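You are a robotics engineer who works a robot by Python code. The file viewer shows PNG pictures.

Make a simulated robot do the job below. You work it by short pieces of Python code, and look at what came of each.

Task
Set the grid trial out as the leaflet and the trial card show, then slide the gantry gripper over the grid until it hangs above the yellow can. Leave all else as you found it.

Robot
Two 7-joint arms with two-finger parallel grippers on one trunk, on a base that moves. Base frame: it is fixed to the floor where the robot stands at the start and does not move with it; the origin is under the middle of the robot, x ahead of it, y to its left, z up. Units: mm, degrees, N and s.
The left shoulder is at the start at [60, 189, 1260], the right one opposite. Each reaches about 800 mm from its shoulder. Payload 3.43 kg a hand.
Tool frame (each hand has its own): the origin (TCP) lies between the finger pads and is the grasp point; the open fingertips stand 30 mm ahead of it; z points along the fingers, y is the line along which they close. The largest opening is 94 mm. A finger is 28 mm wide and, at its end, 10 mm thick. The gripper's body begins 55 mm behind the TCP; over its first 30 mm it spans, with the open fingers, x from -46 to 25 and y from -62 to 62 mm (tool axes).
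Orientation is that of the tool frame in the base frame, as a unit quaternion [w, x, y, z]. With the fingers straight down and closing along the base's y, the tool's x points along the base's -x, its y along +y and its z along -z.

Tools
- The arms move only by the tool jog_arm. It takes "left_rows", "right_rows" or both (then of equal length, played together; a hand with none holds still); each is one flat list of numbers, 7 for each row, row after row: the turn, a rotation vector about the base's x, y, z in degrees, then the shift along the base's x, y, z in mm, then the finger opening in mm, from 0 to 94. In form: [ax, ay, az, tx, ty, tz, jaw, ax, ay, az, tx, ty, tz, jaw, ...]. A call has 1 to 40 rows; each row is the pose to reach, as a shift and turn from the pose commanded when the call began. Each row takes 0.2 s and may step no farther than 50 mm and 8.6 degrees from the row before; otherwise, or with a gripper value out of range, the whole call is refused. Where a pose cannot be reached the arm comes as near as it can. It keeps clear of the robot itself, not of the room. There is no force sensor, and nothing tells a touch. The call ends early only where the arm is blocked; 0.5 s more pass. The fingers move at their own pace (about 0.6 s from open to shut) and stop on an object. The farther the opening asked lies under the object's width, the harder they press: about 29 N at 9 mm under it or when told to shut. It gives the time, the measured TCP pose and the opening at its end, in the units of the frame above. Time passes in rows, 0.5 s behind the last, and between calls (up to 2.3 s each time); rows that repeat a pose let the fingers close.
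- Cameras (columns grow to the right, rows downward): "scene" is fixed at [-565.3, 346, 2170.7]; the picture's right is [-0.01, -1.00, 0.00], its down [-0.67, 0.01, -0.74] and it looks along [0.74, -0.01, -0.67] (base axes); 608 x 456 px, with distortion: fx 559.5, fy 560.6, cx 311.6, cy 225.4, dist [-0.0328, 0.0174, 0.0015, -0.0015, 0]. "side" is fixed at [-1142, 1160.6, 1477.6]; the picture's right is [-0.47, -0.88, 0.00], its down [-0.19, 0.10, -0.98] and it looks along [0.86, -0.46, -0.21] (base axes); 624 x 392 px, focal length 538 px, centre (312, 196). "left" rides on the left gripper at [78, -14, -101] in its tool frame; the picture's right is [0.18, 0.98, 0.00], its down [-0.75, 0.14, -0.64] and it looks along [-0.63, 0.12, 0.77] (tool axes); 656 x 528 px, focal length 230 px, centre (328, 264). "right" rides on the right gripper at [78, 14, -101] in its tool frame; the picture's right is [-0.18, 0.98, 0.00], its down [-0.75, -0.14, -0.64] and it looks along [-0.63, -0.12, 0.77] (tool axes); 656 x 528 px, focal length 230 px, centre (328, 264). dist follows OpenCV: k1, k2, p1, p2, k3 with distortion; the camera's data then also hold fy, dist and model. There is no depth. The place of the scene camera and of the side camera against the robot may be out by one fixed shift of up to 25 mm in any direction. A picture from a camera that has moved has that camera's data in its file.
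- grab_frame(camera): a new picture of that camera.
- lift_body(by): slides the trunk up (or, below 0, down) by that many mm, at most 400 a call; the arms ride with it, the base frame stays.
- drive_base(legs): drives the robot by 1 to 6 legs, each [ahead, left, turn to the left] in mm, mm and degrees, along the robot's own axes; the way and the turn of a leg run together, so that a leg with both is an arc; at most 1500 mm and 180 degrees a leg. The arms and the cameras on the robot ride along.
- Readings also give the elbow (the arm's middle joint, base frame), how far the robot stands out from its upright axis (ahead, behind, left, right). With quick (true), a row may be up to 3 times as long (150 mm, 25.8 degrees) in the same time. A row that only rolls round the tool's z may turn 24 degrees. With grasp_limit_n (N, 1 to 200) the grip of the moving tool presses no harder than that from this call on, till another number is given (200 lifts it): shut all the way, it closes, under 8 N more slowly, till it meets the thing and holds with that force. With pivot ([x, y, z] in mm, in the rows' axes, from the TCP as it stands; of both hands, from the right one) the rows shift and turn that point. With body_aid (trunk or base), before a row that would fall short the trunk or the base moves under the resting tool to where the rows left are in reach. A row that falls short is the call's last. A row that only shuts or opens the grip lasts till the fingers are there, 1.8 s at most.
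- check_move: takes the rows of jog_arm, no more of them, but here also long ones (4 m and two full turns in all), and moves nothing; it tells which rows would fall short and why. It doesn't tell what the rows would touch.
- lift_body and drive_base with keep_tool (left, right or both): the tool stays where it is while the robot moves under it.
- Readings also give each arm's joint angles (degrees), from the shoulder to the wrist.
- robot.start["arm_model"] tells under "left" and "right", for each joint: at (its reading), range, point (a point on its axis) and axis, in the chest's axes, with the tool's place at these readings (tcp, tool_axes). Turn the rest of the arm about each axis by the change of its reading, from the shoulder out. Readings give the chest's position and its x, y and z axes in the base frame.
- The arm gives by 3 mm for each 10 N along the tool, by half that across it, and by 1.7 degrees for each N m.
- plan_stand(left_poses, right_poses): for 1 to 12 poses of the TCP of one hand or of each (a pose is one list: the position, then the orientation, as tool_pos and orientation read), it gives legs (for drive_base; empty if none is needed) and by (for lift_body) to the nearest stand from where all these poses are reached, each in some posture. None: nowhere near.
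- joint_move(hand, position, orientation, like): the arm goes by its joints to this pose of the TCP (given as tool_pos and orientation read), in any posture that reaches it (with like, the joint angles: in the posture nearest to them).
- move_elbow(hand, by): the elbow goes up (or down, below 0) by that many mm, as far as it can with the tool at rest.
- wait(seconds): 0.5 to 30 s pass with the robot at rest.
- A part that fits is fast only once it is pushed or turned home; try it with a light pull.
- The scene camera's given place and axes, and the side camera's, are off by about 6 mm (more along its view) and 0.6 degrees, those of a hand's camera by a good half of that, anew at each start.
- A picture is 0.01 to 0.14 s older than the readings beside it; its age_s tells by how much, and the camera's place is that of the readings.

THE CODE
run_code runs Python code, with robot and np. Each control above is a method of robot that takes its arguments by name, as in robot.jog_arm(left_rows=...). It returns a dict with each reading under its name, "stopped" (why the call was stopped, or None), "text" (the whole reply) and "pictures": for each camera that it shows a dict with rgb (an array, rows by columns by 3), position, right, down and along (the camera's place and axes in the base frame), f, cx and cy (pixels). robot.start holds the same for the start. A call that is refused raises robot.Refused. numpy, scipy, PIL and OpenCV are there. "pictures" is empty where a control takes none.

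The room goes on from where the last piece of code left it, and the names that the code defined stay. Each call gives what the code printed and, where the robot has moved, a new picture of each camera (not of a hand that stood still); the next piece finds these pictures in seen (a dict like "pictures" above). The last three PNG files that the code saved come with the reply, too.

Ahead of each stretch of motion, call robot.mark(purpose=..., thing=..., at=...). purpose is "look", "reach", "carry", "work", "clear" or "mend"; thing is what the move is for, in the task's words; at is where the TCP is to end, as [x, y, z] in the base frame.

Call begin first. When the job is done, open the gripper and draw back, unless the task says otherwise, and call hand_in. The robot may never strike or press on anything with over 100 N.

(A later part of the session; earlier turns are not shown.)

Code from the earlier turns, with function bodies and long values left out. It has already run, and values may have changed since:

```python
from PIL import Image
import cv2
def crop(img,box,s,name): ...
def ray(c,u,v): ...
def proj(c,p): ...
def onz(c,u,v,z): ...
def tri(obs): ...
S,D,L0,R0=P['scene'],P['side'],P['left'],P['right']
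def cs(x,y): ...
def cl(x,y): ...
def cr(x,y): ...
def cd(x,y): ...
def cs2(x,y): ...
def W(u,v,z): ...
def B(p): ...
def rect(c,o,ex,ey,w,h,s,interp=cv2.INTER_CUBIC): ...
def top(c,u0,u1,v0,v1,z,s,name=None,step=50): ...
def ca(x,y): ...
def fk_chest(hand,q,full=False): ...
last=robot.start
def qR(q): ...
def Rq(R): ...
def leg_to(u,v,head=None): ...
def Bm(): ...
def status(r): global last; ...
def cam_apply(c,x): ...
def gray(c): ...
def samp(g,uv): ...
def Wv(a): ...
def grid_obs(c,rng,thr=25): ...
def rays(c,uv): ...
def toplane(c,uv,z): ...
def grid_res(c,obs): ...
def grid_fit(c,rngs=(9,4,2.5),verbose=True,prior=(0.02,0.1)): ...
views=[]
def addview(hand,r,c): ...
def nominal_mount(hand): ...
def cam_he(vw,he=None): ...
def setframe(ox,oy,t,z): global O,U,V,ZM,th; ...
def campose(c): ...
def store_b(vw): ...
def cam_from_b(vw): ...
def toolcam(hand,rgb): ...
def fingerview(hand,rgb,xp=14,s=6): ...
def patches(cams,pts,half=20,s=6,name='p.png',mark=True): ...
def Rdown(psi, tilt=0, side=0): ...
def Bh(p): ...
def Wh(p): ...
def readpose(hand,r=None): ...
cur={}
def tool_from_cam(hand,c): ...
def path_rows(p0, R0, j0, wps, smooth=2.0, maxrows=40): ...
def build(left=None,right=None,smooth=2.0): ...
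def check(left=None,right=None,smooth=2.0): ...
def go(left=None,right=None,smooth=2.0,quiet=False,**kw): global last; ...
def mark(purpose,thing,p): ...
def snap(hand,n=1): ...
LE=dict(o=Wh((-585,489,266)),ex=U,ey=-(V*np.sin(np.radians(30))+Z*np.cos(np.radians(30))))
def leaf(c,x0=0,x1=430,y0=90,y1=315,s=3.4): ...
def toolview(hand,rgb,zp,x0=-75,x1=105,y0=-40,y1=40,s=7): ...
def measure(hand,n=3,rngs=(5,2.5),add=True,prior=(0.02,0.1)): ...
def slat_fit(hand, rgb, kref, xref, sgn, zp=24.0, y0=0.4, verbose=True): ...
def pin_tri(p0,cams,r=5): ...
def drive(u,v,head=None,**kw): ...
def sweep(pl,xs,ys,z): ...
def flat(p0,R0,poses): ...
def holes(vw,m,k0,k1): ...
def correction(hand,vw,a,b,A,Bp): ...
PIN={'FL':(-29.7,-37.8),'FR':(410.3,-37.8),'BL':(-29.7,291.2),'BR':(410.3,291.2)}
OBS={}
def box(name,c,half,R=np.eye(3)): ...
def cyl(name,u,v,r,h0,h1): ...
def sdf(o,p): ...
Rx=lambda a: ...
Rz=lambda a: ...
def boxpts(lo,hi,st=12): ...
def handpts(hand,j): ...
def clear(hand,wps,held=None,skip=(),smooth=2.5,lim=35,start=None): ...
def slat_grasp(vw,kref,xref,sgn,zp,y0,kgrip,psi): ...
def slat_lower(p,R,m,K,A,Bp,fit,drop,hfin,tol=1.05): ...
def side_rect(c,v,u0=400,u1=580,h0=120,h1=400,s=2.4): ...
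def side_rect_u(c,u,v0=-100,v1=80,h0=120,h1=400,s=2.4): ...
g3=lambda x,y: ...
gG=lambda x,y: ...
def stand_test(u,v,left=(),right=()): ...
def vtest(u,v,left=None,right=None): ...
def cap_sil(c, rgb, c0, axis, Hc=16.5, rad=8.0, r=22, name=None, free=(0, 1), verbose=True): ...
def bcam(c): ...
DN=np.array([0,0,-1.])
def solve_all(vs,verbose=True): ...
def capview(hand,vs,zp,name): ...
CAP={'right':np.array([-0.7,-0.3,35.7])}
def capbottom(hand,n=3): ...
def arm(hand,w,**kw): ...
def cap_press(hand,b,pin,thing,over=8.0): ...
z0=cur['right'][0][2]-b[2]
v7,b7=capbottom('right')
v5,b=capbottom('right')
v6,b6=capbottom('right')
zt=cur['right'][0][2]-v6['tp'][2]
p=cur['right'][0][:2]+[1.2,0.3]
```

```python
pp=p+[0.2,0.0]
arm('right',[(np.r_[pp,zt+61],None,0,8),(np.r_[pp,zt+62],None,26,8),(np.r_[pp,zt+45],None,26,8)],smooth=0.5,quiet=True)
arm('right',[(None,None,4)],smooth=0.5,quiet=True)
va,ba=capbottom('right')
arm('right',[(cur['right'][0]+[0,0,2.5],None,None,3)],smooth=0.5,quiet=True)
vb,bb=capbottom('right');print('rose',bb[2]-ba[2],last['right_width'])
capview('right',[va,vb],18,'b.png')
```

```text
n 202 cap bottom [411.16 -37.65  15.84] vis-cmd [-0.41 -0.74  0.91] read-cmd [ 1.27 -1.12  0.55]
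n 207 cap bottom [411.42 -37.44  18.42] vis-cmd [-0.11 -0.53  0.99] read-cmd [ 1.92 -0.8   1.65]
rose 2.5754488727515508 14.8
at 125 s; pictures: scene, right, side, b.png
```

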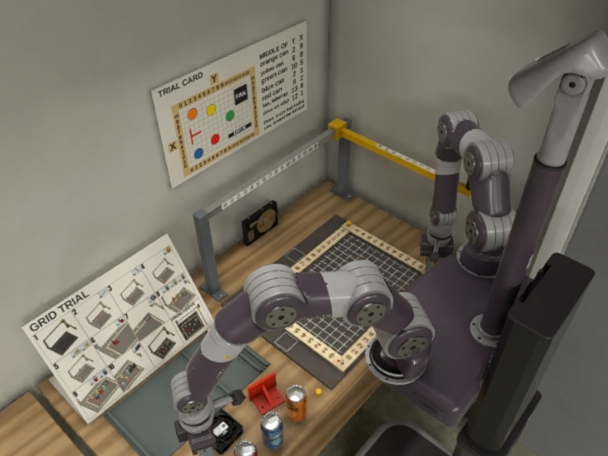

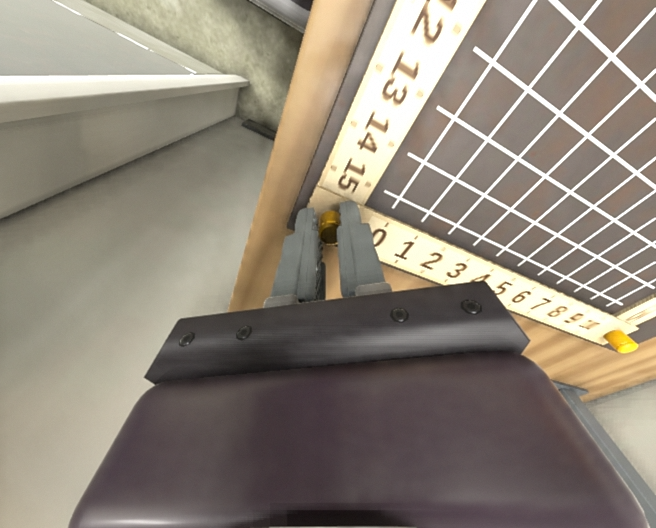

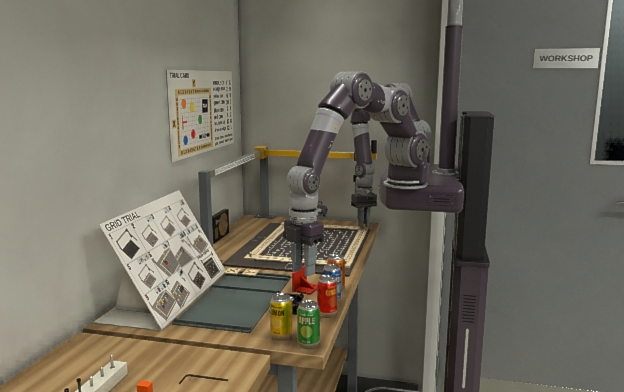

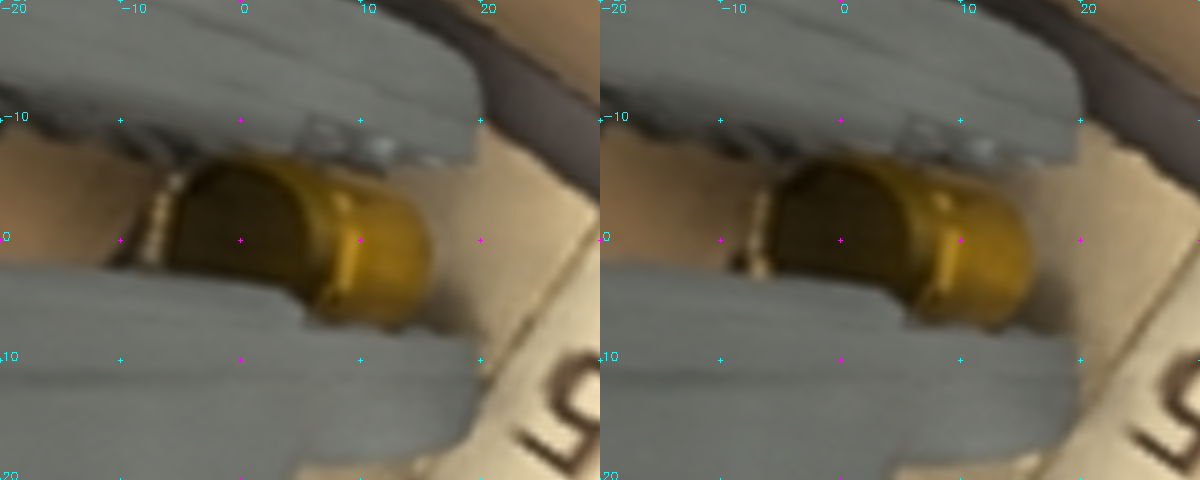

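```python
vE=snap('left',3);pt=tool_from_cam('left',vE['cf'])[0]
z4=cap_sil(bcam(vE['cf']),vE['c']['rgb'],np.array([-456.5,-6.3,11.6]),DN,Hc=17.7,free=(0,1),name='a.png');print(pt,cur['left'][0])
top(vE['cf'],-620,-320,-110,130,95,4,'b.png')
for k,(u,v) in dict(orange=(-214.5,-41.5),blue=(-302,-46),red=(-391.5,-51)).items():cyl(k,u,v,26.5,-6,96)
pc=cur['left'][0]+np.r_[z4[:2]-pt[:2],0];pc[2]=28.7
clear('left',[(pc+[0,0,42],Rdown(150),30),(pc,None,30)])
# where does the leaflet's step 4 show from poses on the way to the back left pin?
def simcam(hand,p,R):
    c=toolcam(hand,None);c2=dict(c);c2['position']=np.array(p)+R@c['position']
    for k in ('right','down','along'):c2[k]=R@c[k]
    return c2
s4=np.array([Bh(LE['o']+x*LE['ex']+y*LE['ey']) for x,y in ((322,35),(420,35),(420,125),(322,125))])
for p_,R_ in (((-220,150,150),Rdown(140,0)),((-200,170,170),Rdown(135,15)),((-200,200,200),Rdown(100,30)),((-200,200,180),Rdown(135,20)),((-200,220,170),Rdown(130,25)),((-250,200,170),Rdown(130,10))):
    print(p_,proj(simcam('left',p_,R_),s4).round().tolist())
```

```text
cap fit [-459.08   -6.19   11.6    17.7 ] grow px -0.66 rms 0.67
[-459.82   -2.91  161.25] [-460.54   -3.79  160.31]
rows 6 clearances {('hand', 'red'): (24.7, 6), ('hand', 'yellow'): (13.4, 5), ('hand', 'green'): (0.7, 6), ('hand', 'fan'): (24.9, 6), ('hand', 'blue'): (31.5, 6)}
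(-220, 150, 150) [[15.0, 507.0], [-195.0, 495.0], [-14.0, 352.0], [113.0, 395.0]]
(-200, 170, 170) [[152.0, 404.0], [40.0, 394.0], [107.0, 308.0], [196.0, 335.0]]
(-200, 200, 200) [[308.0, 339.0], [246.0, 332.0], [257.0, 276.0], [321.0, 288.0]]
(-200, 200, 180) [[176.0, 375.0], [70.0, 364.0], [128.0, 281.0], [216.0, 310.0]]
(-200, 220, 170) [[208.0, 369.0], [111.0, 362.0], [155.0, 282.0], [240.0, 306.0]]
(-250, 200, 170) [[126.0, 422.0], [-21.0, 408.0], [69.0, 301.0], [181.0, 337.0]]
at 125 s; pictures: a.png, b.png
```

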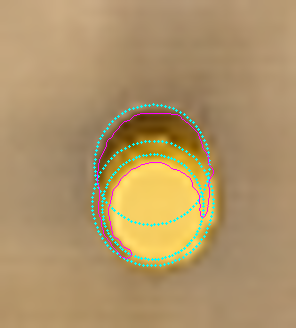

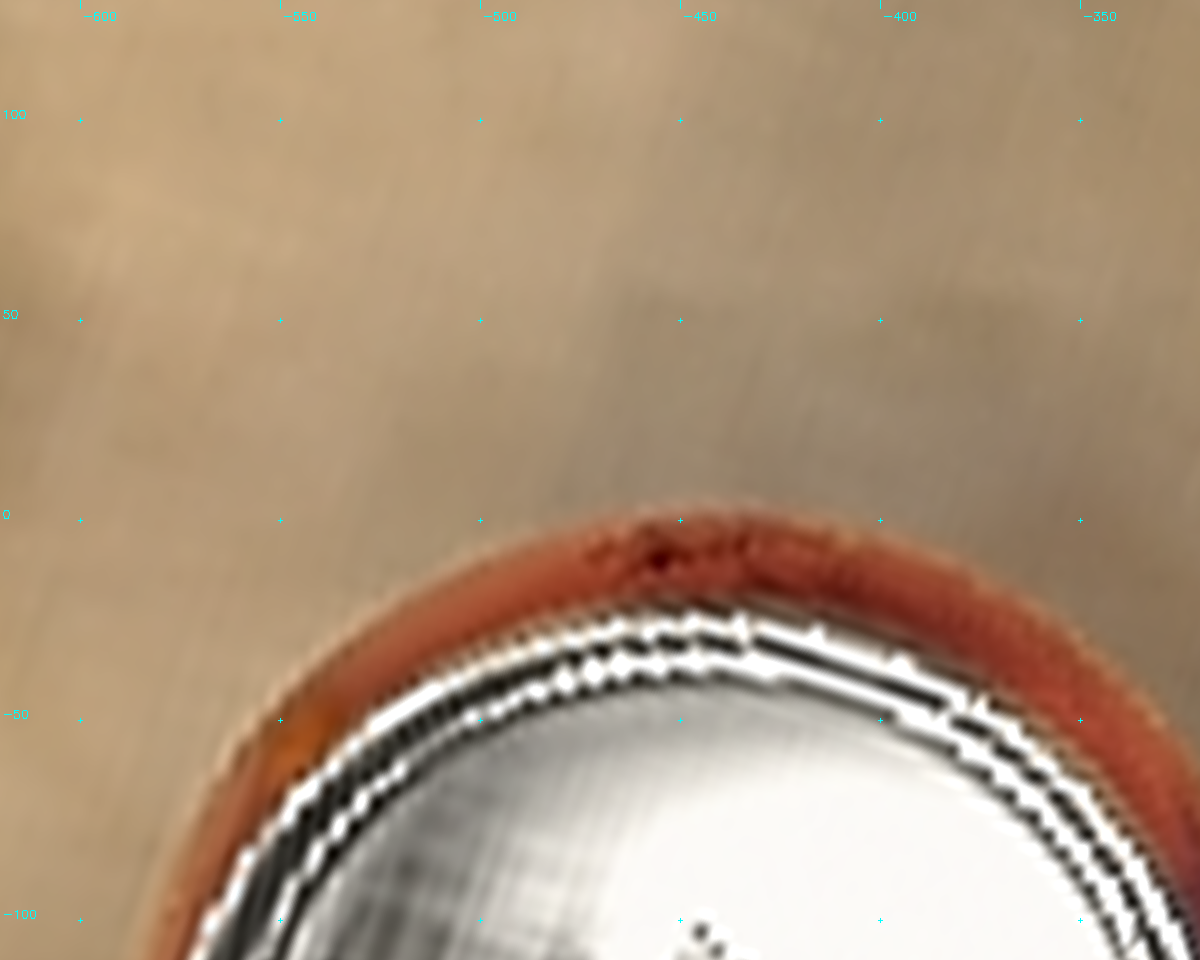

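```python
patches([vE['cf'],views[2]['cf'],D],[(-530,33,95),(-555,-40,95),(-391,-51,95),(-302,-46,95)],name='a.png',half=40,s=4)
patches([vE['cf']],[(-459,-6,11.6)],name='b.png',half=15,s=12)
```

```text
at 125 s; pictures: a.png, b.png
```

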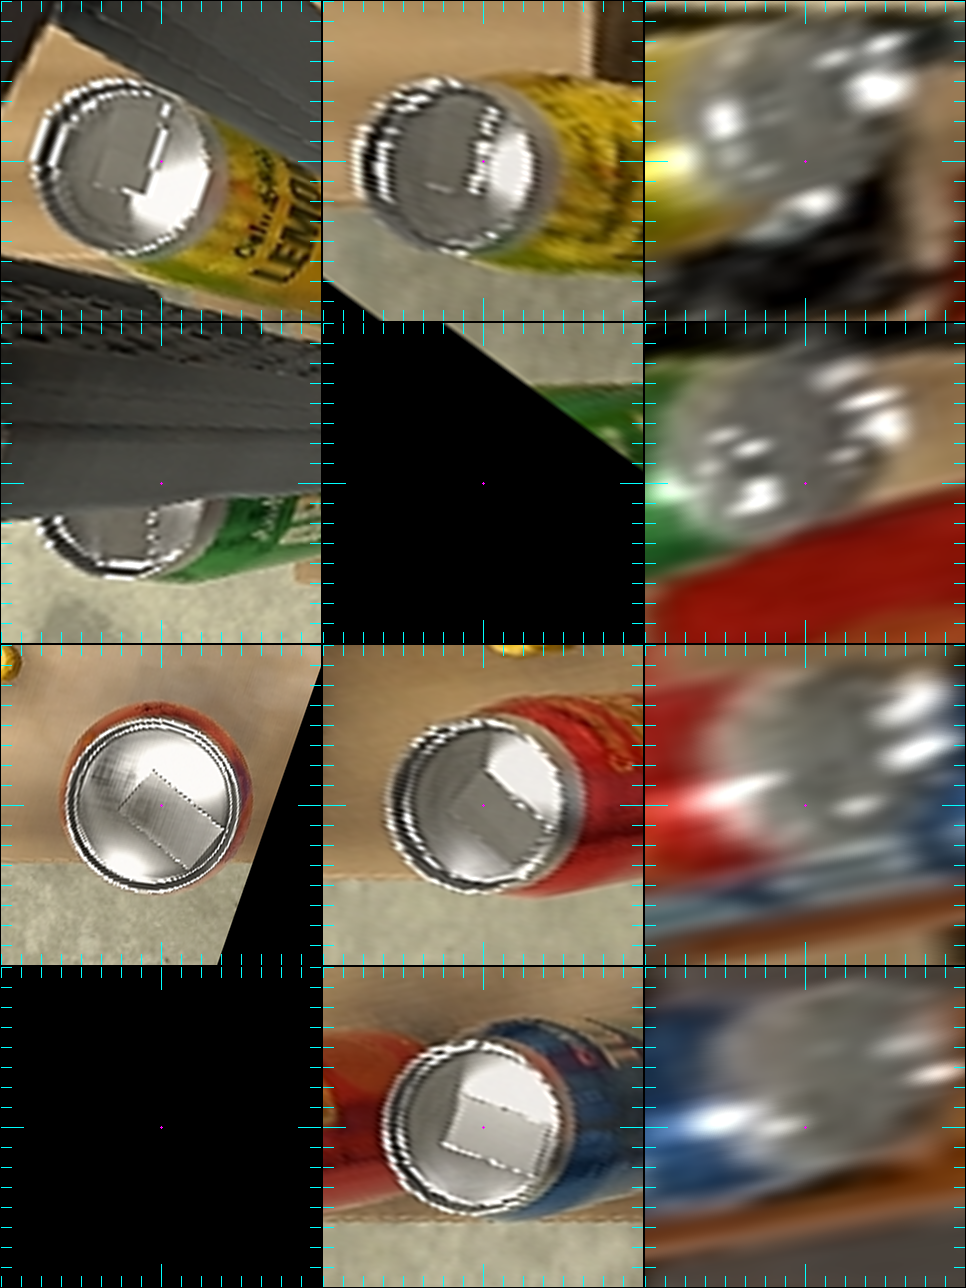

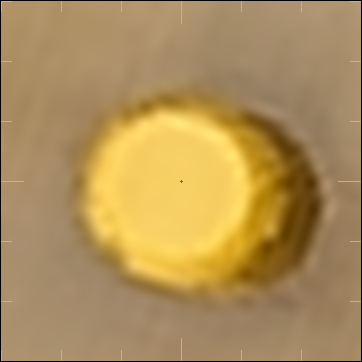

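```python
CANS=dict(orange=(-214.5,-41.5),blue=(-304,-46),red=(-393.5,-51),yellow=(-539.5,31.5),green=(-563.5,-41.5))
for k,(u,v) in CANS.items():cyl(k,u,v,26.5,-6,96)
pc=cur['left'][0]+np.r_[np.array([-459,-6.2])-pt[:2],0];pc[2]=28.7
best=[]
for ps in range(90,200,5):
    q=np.array([-459,-6.2,28.7])+handpts('left',30)@Rdown(ps).T
    best.append((round(min(sdf(OBS[k],q).min() for k in list(CANS)+['fan']),1),ps))
print(best);ps=max(best)[1]
mark('reach','third yellow cap',pc)
go([(pc+[0,0,42],Rdown(ps),30,30)],smooth=1.5)
vq=snap('left',3);pt=tool_from_cam('left',vq['cf'])[0];print(pt)
SATT=0.58
z4=cap_sil(bcam(vq['cf']),vq['c']['rgb'],np.array([-459,-6.2,11.6]),DN,Hc=17.7,free=(0,1),name='a.png')
patches([vq['cf']],[(*z4[:2],11.6)],name='b.png',half=15,s=12)
```

```text
[(np.float64(-7.7), 90), (np.float64(-11.5), 95), (np.float64(-12.3), 100), (np.float64(-12.3), 105), (np.float64(-9.5), 110), (np.float64(-3.8), 115), (np.float64(0.4), 120), (np.float64(4.9), 125), (np.float64(8.2), 130), (np.float64(10.5), 135), (np.float64(7.7), 140), (np.float64(6.6), 145), (np.float64(7.5), 150), (np.float64(10.1), 155), (np.float64(14.2), 160), (np.float64(15.0), 165), (np.float64(13.6), 170), (np.float64(11.1), 175), (np.float64(8.0), 180), (np.float64(4.8), 185), (np.float64(0.2), 190), (np.float64(-4.0), 195)]
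stopped None t 126.8 robot [  90.51 -285.91] 48.5 chest z 1264.9
left [-459.14   -7.78  928.3 ] psi 165.39 z [  -0.     0.2 -100. ] w 30.9 [58.4, 48.5, 29.3, 78.9, 0.1, 23.1, 16.7]
right [412.09 -38.4  904.4 ] psi 35.17 z [  -0.8   -0.3 -100. ] w 14.8 [35.8, 31.6, 52.4, 105.9, -2.2, -9.6, 21.3]
left rows 5 read-cmd [ 0.58 -0.7   1.2 ]
[-460.96   -6.44   72.58]
cap fit [-461.12   -6.55   11.6    17.7 ] grow px 0.33 rms 0.15
at 127 s; pictures: scene, left, side, a.png, b.png
```

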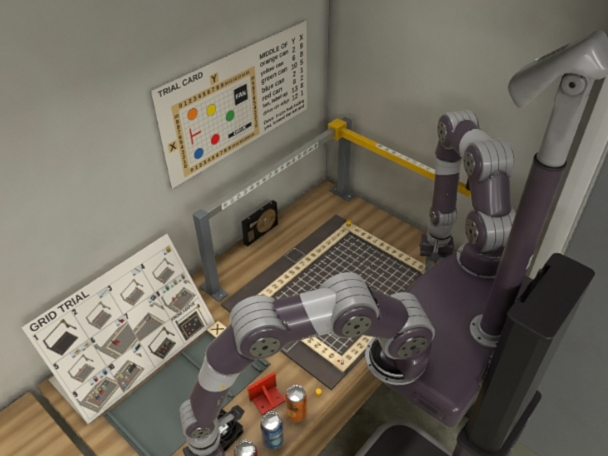

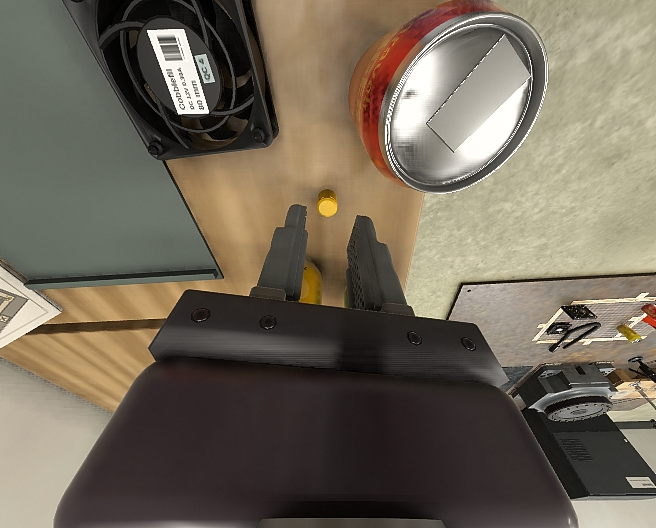

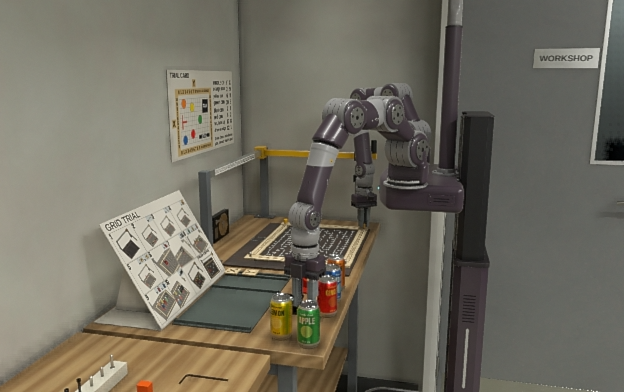

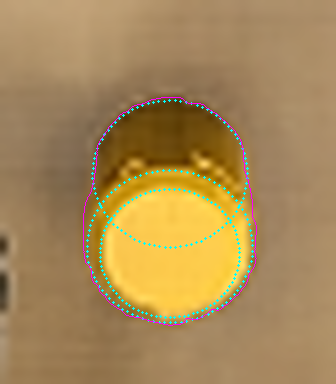

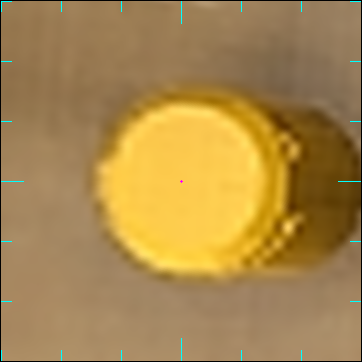

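```python
Rg=cur['left'][1]
pc=cur['left'][0]+np.r_[z4[:2]-pt[:2],-43]-Rg@[0,0.7,0]
go([(pc+[0,0,18],None,30,20),(pc,None,30,10)],smooth=1.5,quiet=True)
v1=snap('left',3)
go([(None,None,4)],smooth=0.5)
v2l=snap('left',3)
capview('left',[v1,v2l],18,'a.png')
print(tool_from_cam('left',v1['cf'])[0],tool_from_cam('left',v2l['cf'])[0])
poly=np.array([(185,285),(270,285),(285,200),(375,210),(400,305),(485,318),(512,385),(580,528),(50,528),(85,445),(148,350)],np.float32)
def free(uv):return min(min(-cv2.pointPolygonTest(poly,(float(a),float(b)),True),a,656-a,b,528-b) for a,b in uv)
s4=np.array([Bh(LE['o']+x*LE['ex']+y*LE['ey']) for x,y in ((335,75),(400,60),(420,35),(410,122),(345,122))])
res=[]
for u in (-300,-250,-200,-150,-100):
  for v in (150,190,230):
    for h in (130,160,190):
      for ps in range(50,170,5):
        for tl in (0,10,20):
            uv=proj(simcam('left',(u,v,h),Rdown(ps,tl)),s4)
            if free(uv)>2:res.append((tl,h,-round(cv2.contourArea(uv.astype(np.float32))),u,v,ps))
res.sort();print(len(res));print(res[:8]);print([r for r in res if r[0]==10][:8]);print([r for r in res if r[0]==20][:8])
```

```text
stopped None t 128.8 robot [  90.51 -285.91] 48.5 chest z 1264.9
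left [-458.48   -8.53  884.9 ] psi 165.39 z [   0.    0. -100.] w 15.0 [58.3, 55.9, 29.5, 73.8, -0.1, 20.8, 16.9]
right [412.09 -38.4  904.4 ] psi 35.17 z [  -0.8   -0.3 -100. ] w 14.8 [35.8, 31.6, 52.4, 105.9, -2.2, -9.6, 21.3]
left rows 2 read-cmd [ 1.21 -2.02  0.8 ]
[-460.91   -8.05   28.78] [-459.83   -7.18   28.49]
12
[(20, 160, -4690, -250, 150, 130), (20, 160, -4690, -200, 150, 140), (20, 190, -4880, -150, 190, 155), (20, 190, -4748, -300, 150, 125), (20, 190, -4748, -300, 190, 120), (20, 190, -4120, -250, 150, 130), (20, 190, -4116, -200, 150, 140), (20, 190, -3916, -150, 150, 150)]
[]
[(20, 160, -4690, -250, 150, 130), (20, 160, -4690, -200, 150, 140), (20, 190, -4880, -150, 190, 155), (20, 190, -4748, -300, 150, 125), (20, 190, -4748, -300, 190, 120), (20, 190, -4120, -250, 150, 130), (20, 190, -4116, -200, 150, 140), (20, 190, -3916, -150, 150, 150)]
at 129 s; pictures: scene, left, side, a.png
```

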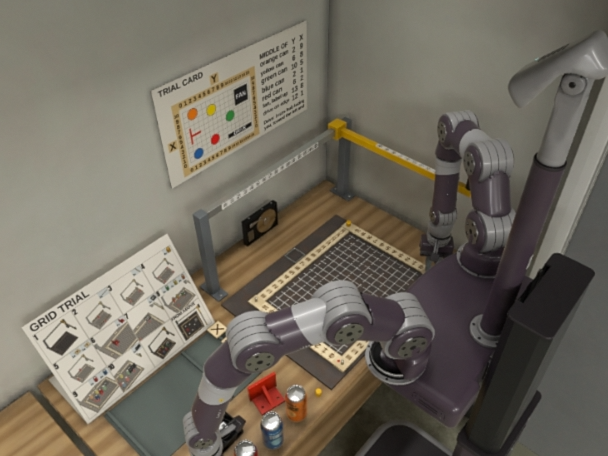

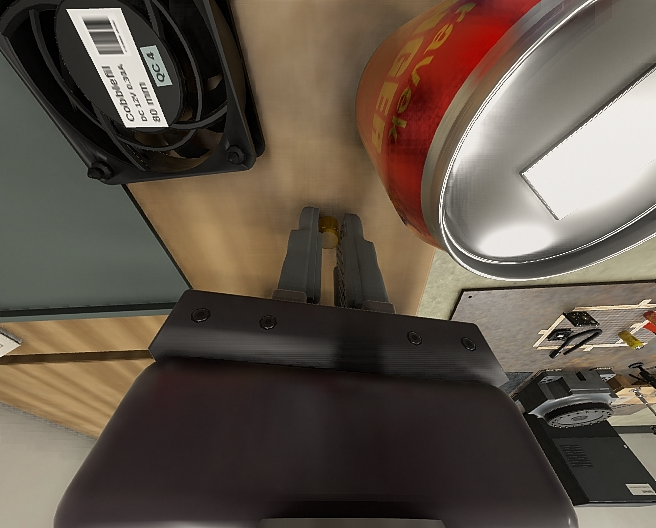

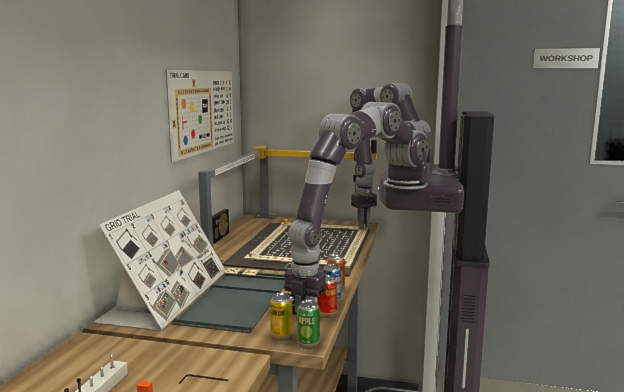

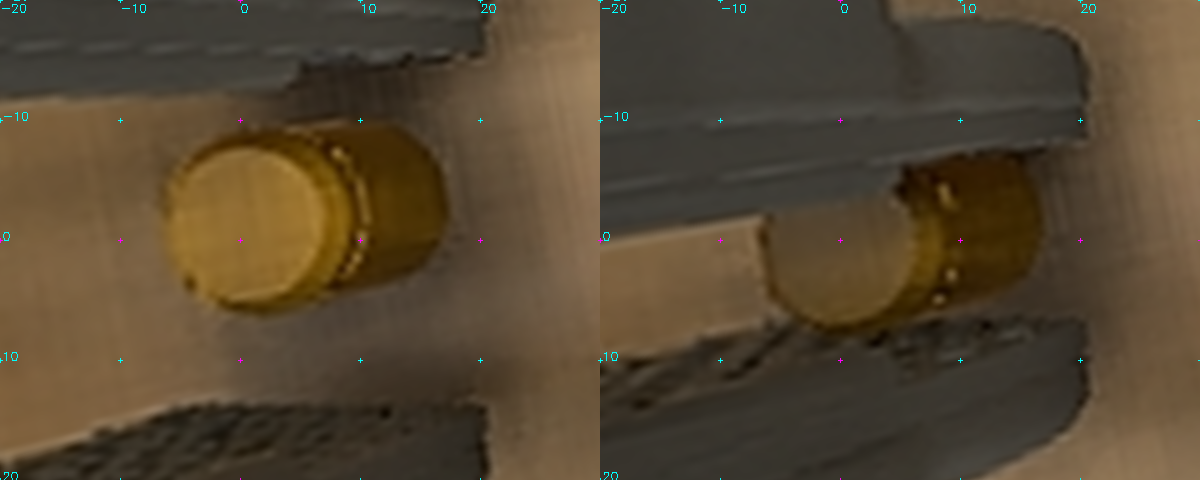

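```python
CAP['left']=np.array([0.6,0.4,34.8])
res=[]
for u in (-260,-220,-180,-140):
  for v in (190,220,250):
    for h in (150,180):
      for ps in range(110,175,5):
        for tl in (25,30,35):
            uv=proj(simcam('left',(u,v,h),Rdown(ps,tl)),s4)
            if free(uv)>6:res.append((-round(cv2.contourArea(uv.astype(np.float32))),tl,h,u,v,ps))
res.sort();print(res[:10])
_,tl,h,u,v,ps=[r for r in res if r[1]<=30][0];print(tl,h,u,v,ps)
Lw=[(pc+[0,0,25],None,None,22),(pc+[0,8,75],None,None,35),((-380,90,140),Rdown(158,8),None,44),((u,v,h),Rdown(ps,tl),None,44)]
clear('left',Lw);r=check(Lw)
if r['every row is in reach']:
    mark('carry','third yellow cap',(*PIN['BL'],45))
    go(Lw,smooth=2.5)
    vL=snap('left',6)
    Image.fromarray(leaf(vL['cf'],200,430,0,230,6)).save('a.png')
```

```text
[(-7397, 35, 180, -260, 250, 135), (-6824, 35, 180, -220, 250, 145), (-6294, 35, 180, -260, 220, 135), (-6276, 30, 180, -180, 250, 155), (-6207, 35, 180, -220, 220, 145), (-5851, 35, 180, -180, 250, 155), (-5483, 25, 180, -180, 220, 150), (-5421, 35, 180, -260, 190, 135), (-5276, 30, 150, -220, 190, 140), (-5275, 25, 180, -220, 190, 140)]
30 180 -180 250 155
rows 14 clearances {('hand', 'red'): (24.0, 1), ('hand', 'yellow'): (14.4, 1), ('hand', 'green'): (18.7, 1)}
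14 every row is in reach
at 129 s; pictures: scene, side
```

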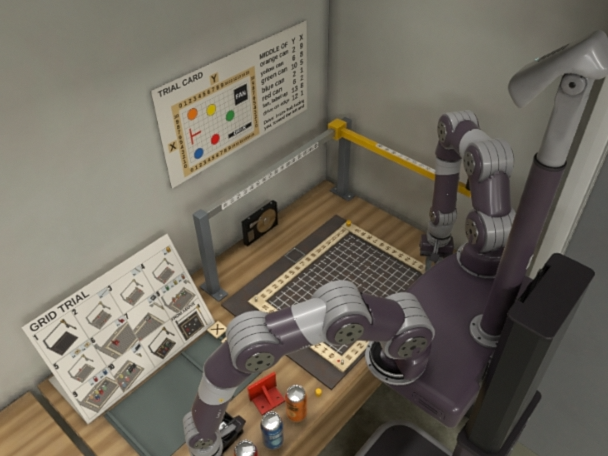

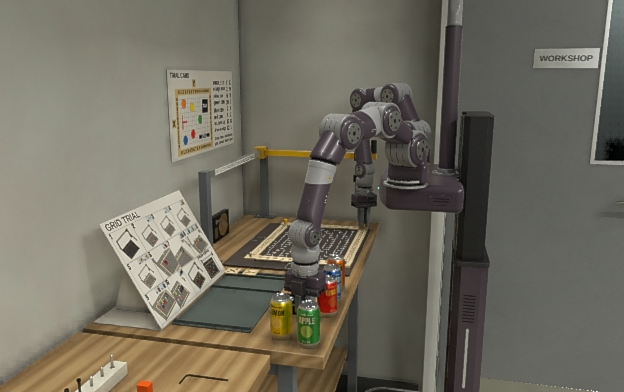

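```python
Lw=[(pc+[0,0,25],None,None,22),(pc+[0,8,75],None,None,35),((-380,80,140),Rdown(160,7),None,44),((-180,220,180),Rdown(150,25),None,44)]
clear('left',Lw)
mark('carry','third yellow cap',(*PIN['BL'],45))
go(Lw,smooth=2.5)
vL=snap('left',6)
Image.fromarray(leaf(vL['cf'],200,430,0,230,6)).save('a.png')
```

```text
rows 14 clearances {('hand', 'red'): (24.0, 1), ('hand', 'yellow'): (14.4, 1), ('hand', 'green'): (18.7, 1)}
stopped None t 132.7 robot [  90.51 -285.91] 48.5 chest z 1265.0
left [-179.64  218.28 1041.2 ] psi 150.16 z [-36.7  21.5 -90.5] w 15.0 [0.5, 21.5, 50.4, 73.6, -47.8, 29.6, 100.8]
right [412.32 -38.06 902.9 ] psi 35.06 z [  -1.1   -0.6 -100. ] w 14.8 [35.9, 31.6, 52.4, 106.0, -2.7, -9.6, 21.8]
left rows 14 read-cmd [ 0.36 -1.72  4.8 ]
at 133 s; pictures: scene, left, side, a.png
```

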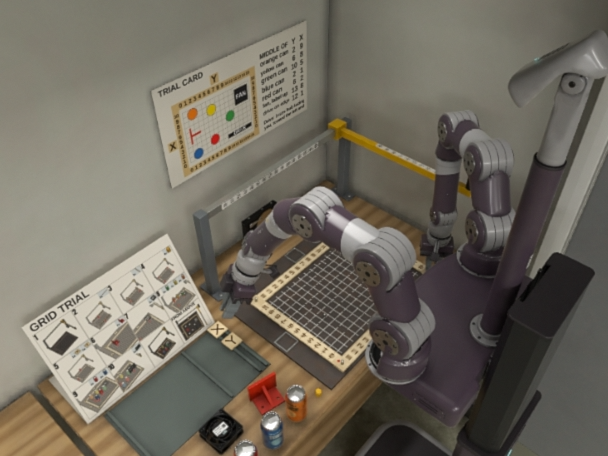

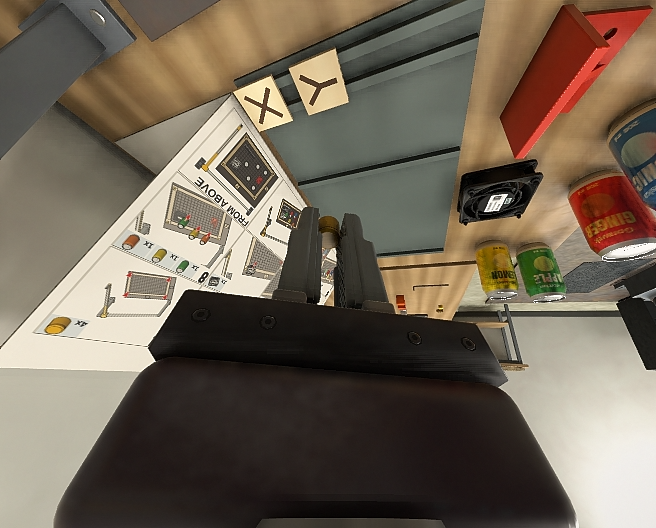

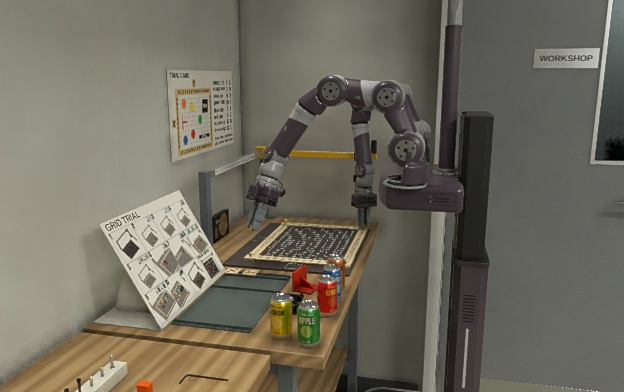

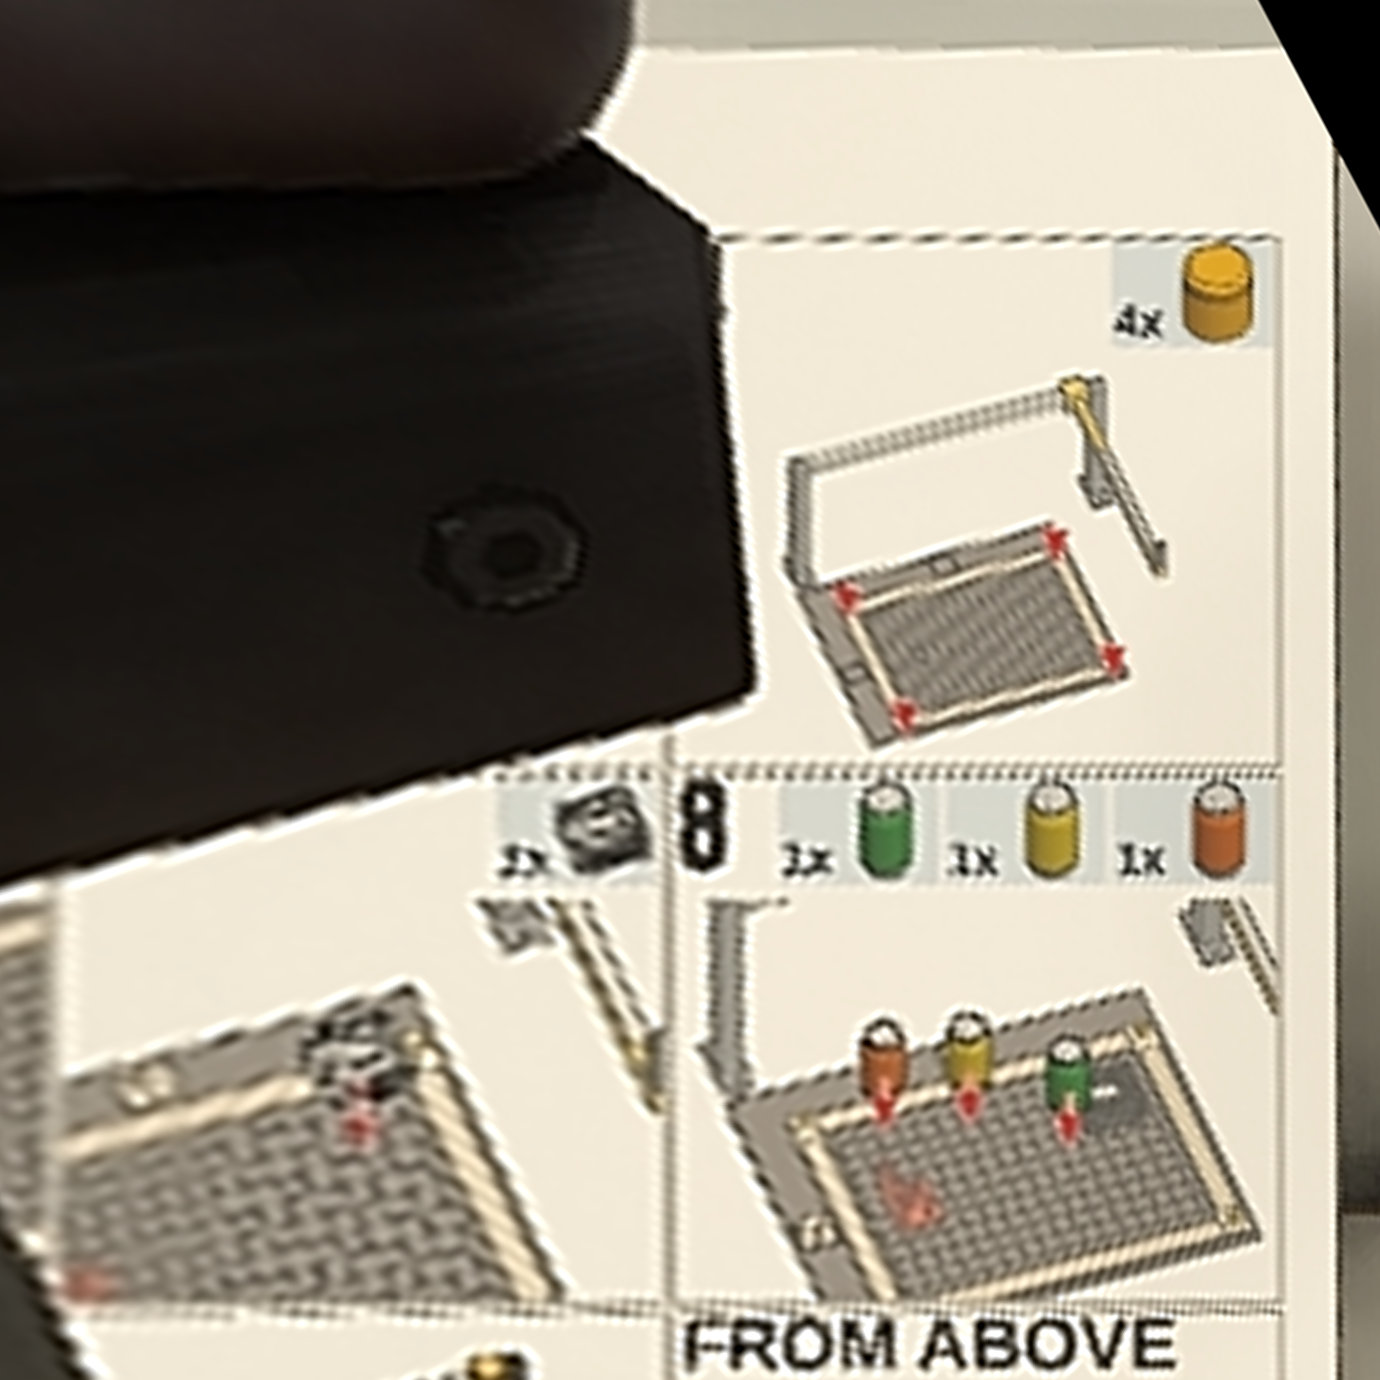

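```python
Rt=Rdown(135);tg=np.array([*PIN['BL'],35])-Rt@CAP['left']
Lw=[(tg+[-15,-6,22],Rdown(136,1),None,40),(tg,Rt,None,15)]
clear('left',Lw)
go(Lw,smooth=2.0)
v3,b=capbottom('left',4)
patches([v3['cf']],[(*PIN['BL'],20.5),(*PIN['BL'],9.7)],name='a.png',half=15,s=14)
capview('left',[v2l,v3],18,'b.png')
```

```text
rows 9 clearances {('hand', 'pinBL'): (18.8, 9)}
stopped None t 135.1 robot [  90.44 -285.98] 48.5 chest z 1265.0
left [-30.69 290.74 927.  ] psi 135.16 z [  -0.2    0.  -100. ] w 15.0 [-8.0, 65.9, 22.2, 46.8, -0.3, 45.1, 53.2]
right [412.32 -38.06 903.  ] psi 35.06 z [  -1.2   -0.4 -100. ] w 14.8 [36.0, 31.5, 52.5, 106.1, -3.1, -9.6, 22.0]
left rows 9 read-cmd [-0.85 -1.16  0.8 ]
n 45 cap bottom [-29.61 290.67  35.49] vis-cmd [ 0.26 -0.72  0.49] read-cmd [-0.85 -1.16  0.8 ]
at 135 s; pictures: scene, left, side, a.png, b.png
```

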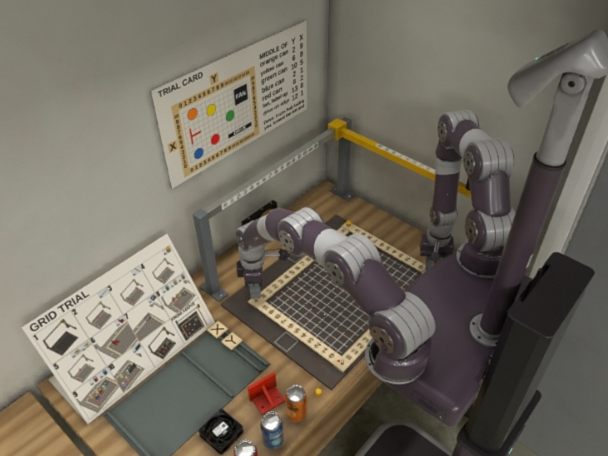

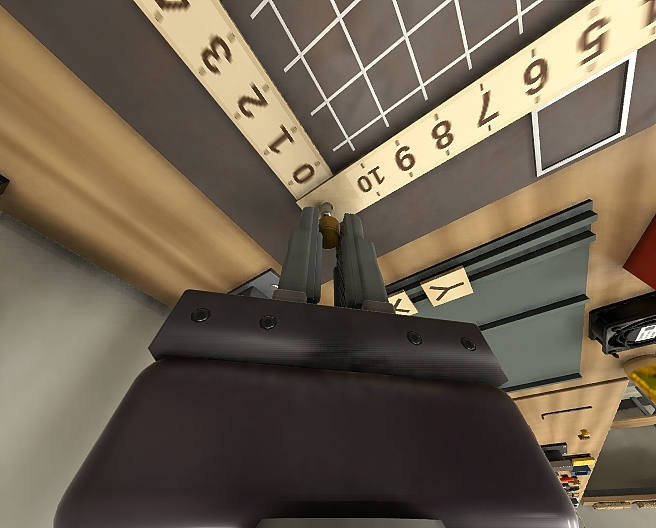

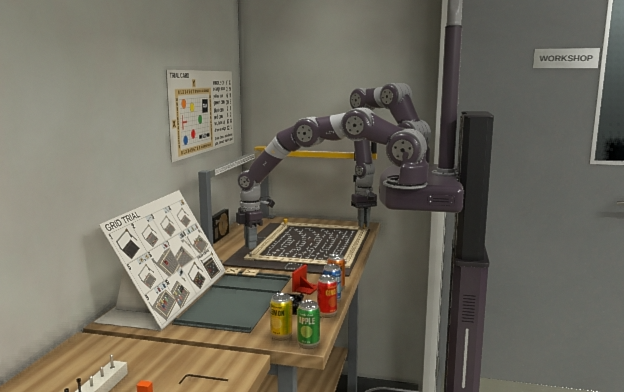

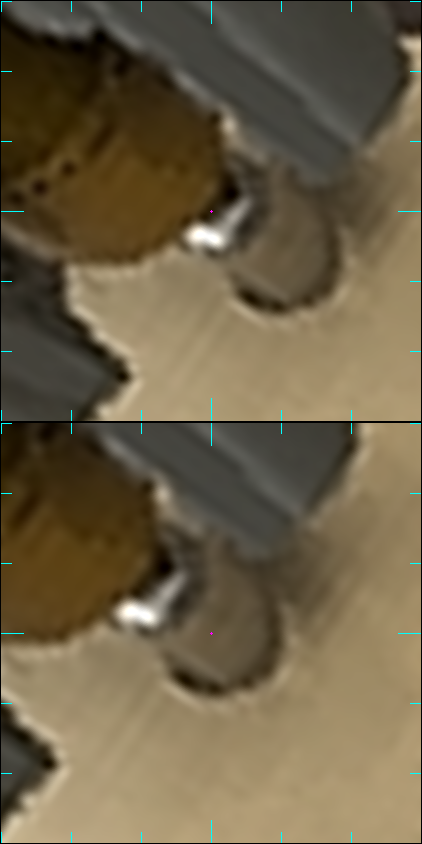

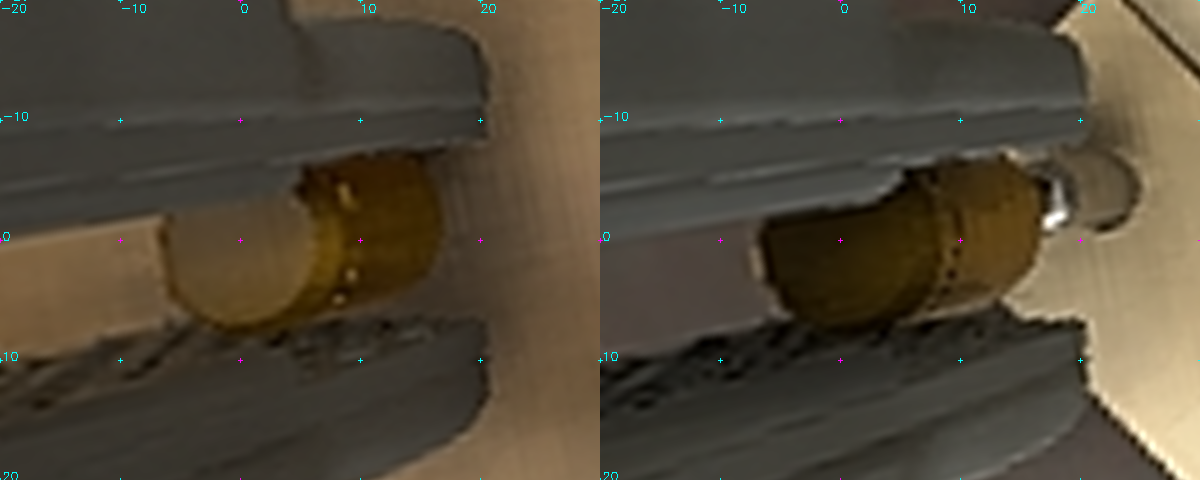

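```python
z0=cur['left'][0][2]-b[2];p=cur['left'][0][:2]+np.array([-29.4,291.4])-b[:2]
mark('work','third yellow cap',(*PIN['BL'],45))
vs=[]
arm('left',[(np.r_[p,z0+23],None,None,8),(np.r_[p,z0+15],None,None,3)],smooth=0.5,quiet=True);vv,bb=capbottom('left');vs.append(vv)
for zc in (10,6,2):
    arm('left',[(np.r_[p,z0+zc],None,None,4)],smooth=0.5,quiet=True);vv,bb=capbottom('left');vs.append(vv)
arm('left',[(np.r_[p,z0+bb[2]+2.5],None,None,5)],smooth=0.5,quiet=True);vv,bb=capbottom('left');vs.append(vv)
Image.fromarray(np.vstack([toolview('left',v['c']['rgb'],18,-15,25,-9,9,14) for v in vs])).save('b.png')
```

```text
n 42 cap bottom [-29.02 291.61  16.43] vis-cmd [ 0.55 -0.37  1.92] read-cmd [ 1.44 -1.55  1.79]
n 41 cap bottom [-29.04 291.56  11.86] vis-cmd [ 0.54 -0.43  2.35] read-cmd [ 1.32 -1.26  2.59]
left rows 2 read-cmd [ 2.32 -1.04  7.19]
n 41 cap bottom [-29.11 291.66  10.67] vis-cmd [ 0.37 -0.35  5.16] read-cmd [ 2.32 -1.04  7.19]
left rows 2 read-cmd [ 2.3  -1.46  8.99]
n 41 cap bottom [-28.64 291.57   9.78] vis-cmd [ 0.91 -0.45  8.27] read-cmd [ 2.3  -1.46  8.99]
n 41 cap bottom [-28.66 291.59   9.77] vis-cmd [ 0.88 -0.38 -2.02] read-cmd [ 2.3  -1.46 -1.29]
at 139 s; pictures: scene, left, side, b.png
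```

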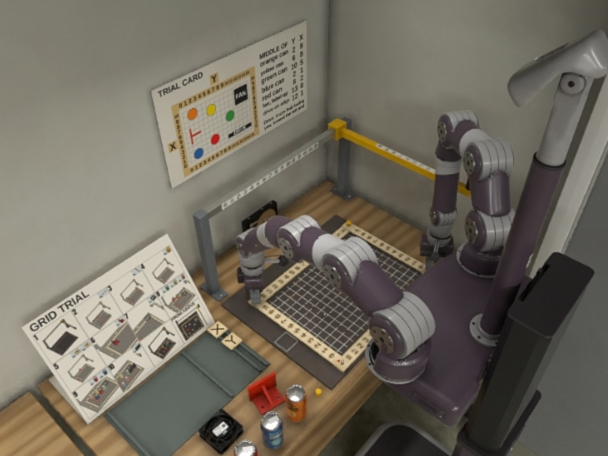

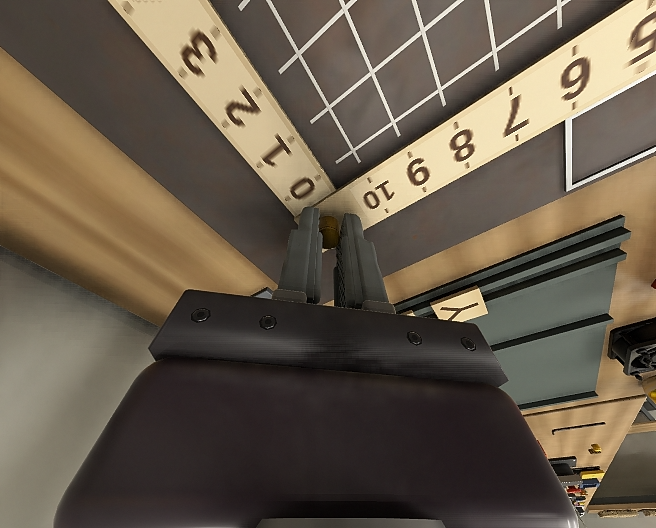

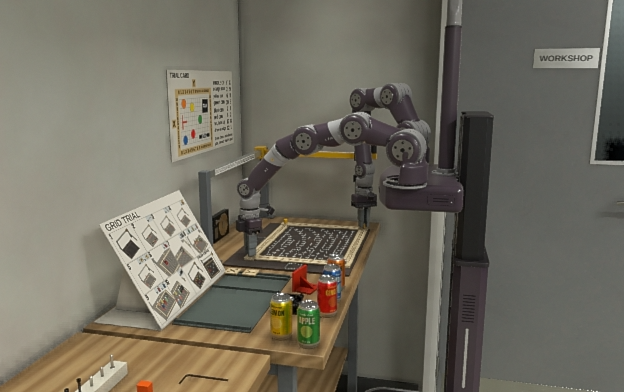

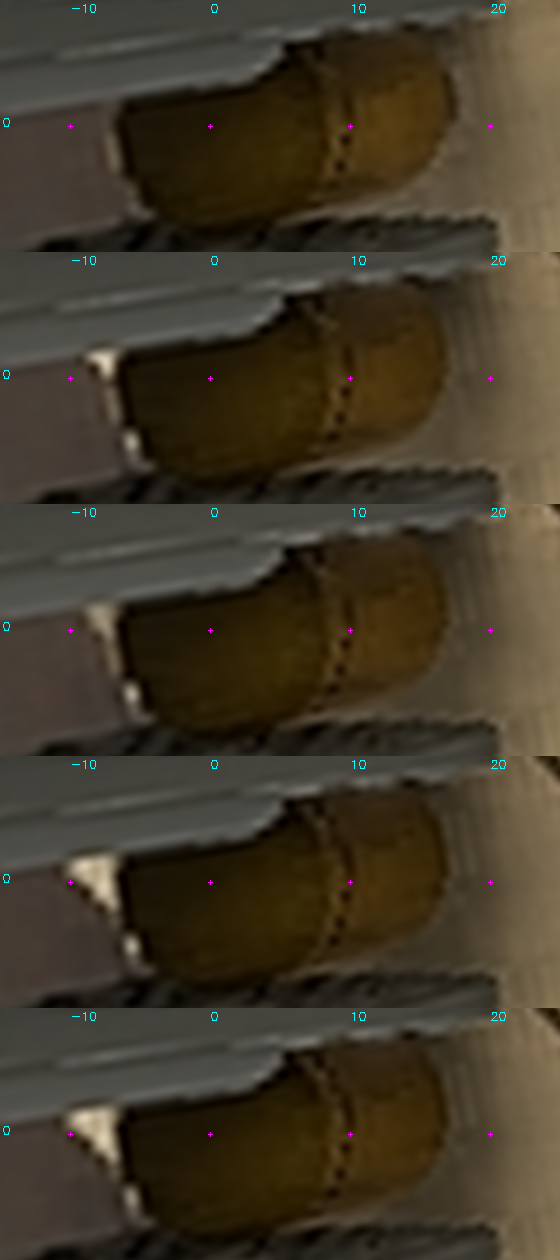

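```python
c3p=np.array([-134.6,-44.2,28.7]);best=[]
for ps in range(-40,220,10):
    q=c3p+handpts('left',30)@Rdown(ps).T
    best.append((round(float(min(sdf(OBS[k],q).min() for k in list(CANS)+['bracket'])),1),ps))
print(best)
cyl('capBL',*PIN['BL'],8,9,28);cyl('capBR',*PIN['BR'],8,9,28)
p=cur['left'][0]
for ps in (0,180):
    Lw=[(p+[0,0,25],None,None,25),((-60,150,115),Rdown((135+ps)/2),None,44),(c3p+[8,25,75],Rdown(ps),None,44),(c3p+[0,0,44],Rdown(ps),30,20)]
    clear('left',Lw+[(c3p,None,None)],start=(p,cur['left'][1],30));check(Lw+[(c3p,None,None),(c3p+[0,0,50],None,None),((*PIN['FL'],72),Rdown(ps-25),None),((*PIN['FL'],36),None,None)])
```

```text
[(11.5, -40), (19.1, -30), (24.6, -20), (24.7, -10), (24.7, 0), (24.7, 10), (22.7, 20), (16.4, 30), (8.1, 40), (-2.2, 50), (-11.3, 60), (-12.3, 70), (-9.2, 80), (-8.2, 90), (-9.3, 100), (-12.3, 110), (-12.3, 120), (-12.3, 130), (-9.5, 140), (-1.9, 150), (3.7, 160), (7.1, 170), (7.5, 180), (5.7, 190), (1.7, 200), (-4.5, 210)]
rows 24 clearances {('hand', 'pinBL'): (10.7, 1), ('hand', 'capBL'): (6.0, 1), ('hand', 'orange'): (24.7, 24)}
28 every row is in reach
rows 15 clearances {('hand', 'pinBL'): (10.7, 1), ('hand', 'capBL'): (5.8, 2), ('hand', 'orange'): (7.5, 14), ('hand', 'bracket'): (29.5, 15)}
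19 every row is in reach
at 139 s; pictures: scene, side
```

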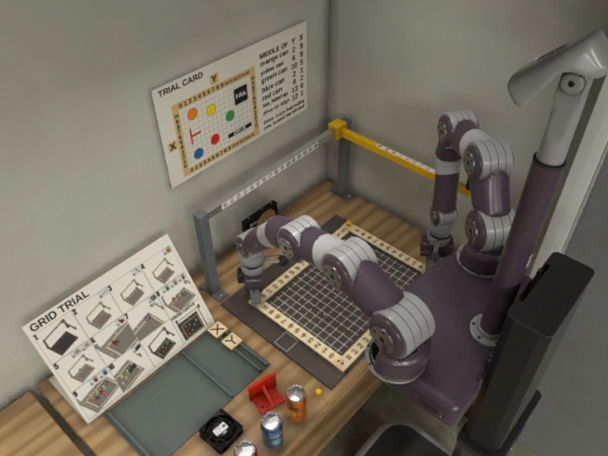

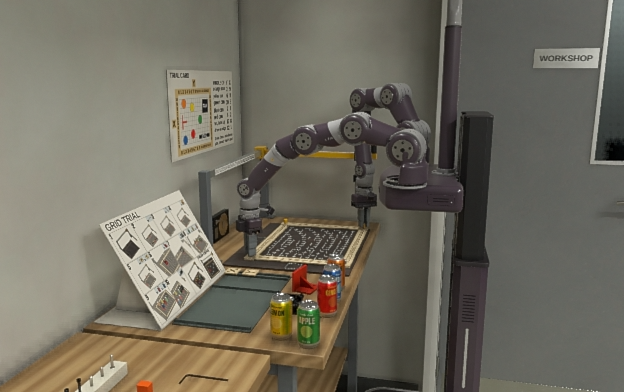

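```python
mark('clear','third yellow cap',p+[0,0,30])
arm('left',[(p-[0,0,2],None,30,10)],smooth=0.5,quiet=True)
Rg=Rdown(178);tg=c3p+[2,0,0]
Lw=[(p+[0,0,25],None,None,25),((-60,150,110),Rdown(157),None,44),(tg+[10,25,68],Rg,None,44),(tg+[0,0,44],Rg,30,20)]
mark('reach','last yellow cap',tg)
go(Lw,smooth=2.5)
vq=snap('left',3);pt=tool_from_cam('left',vq['cf'])[0];print(pt)
z4=cap_sil(bcam(vq['cf']),vq['c']['rgb'],np.array([-134.6,-44.2,11.6]),DN,Hc=17.7,free=(0,1),name='a.png')
```

```text
stopped None t 142.9 robot [  90.44 -285.98] 48.5 chest z 1264.8
left [-131.78  -45.45  930.9 ] psi 178.16 z [  -0.2   -0.1 -100. ] w 29.7 [10.0, 0.3, 82.9, 99.2, 2.5, -2.4, 75.5]
right [412.32 -38.06 903.  ] psi 35.18 z [  -1.    -0.3 -100. ] w 14.8 [35.9, 31.7, 52.4, 105.9, -2.7, -9.5, 21.8]
left rows 13 read-cmd [ 0.82 -1.25  1.8 ]
[-133.29  -43.98   73.93]
cap fit [-134.56  -44.59   11.6    17.7 ] grow px 0.65 rms 0.45
at 143 s; pictures: scene, left, side, a.png
```

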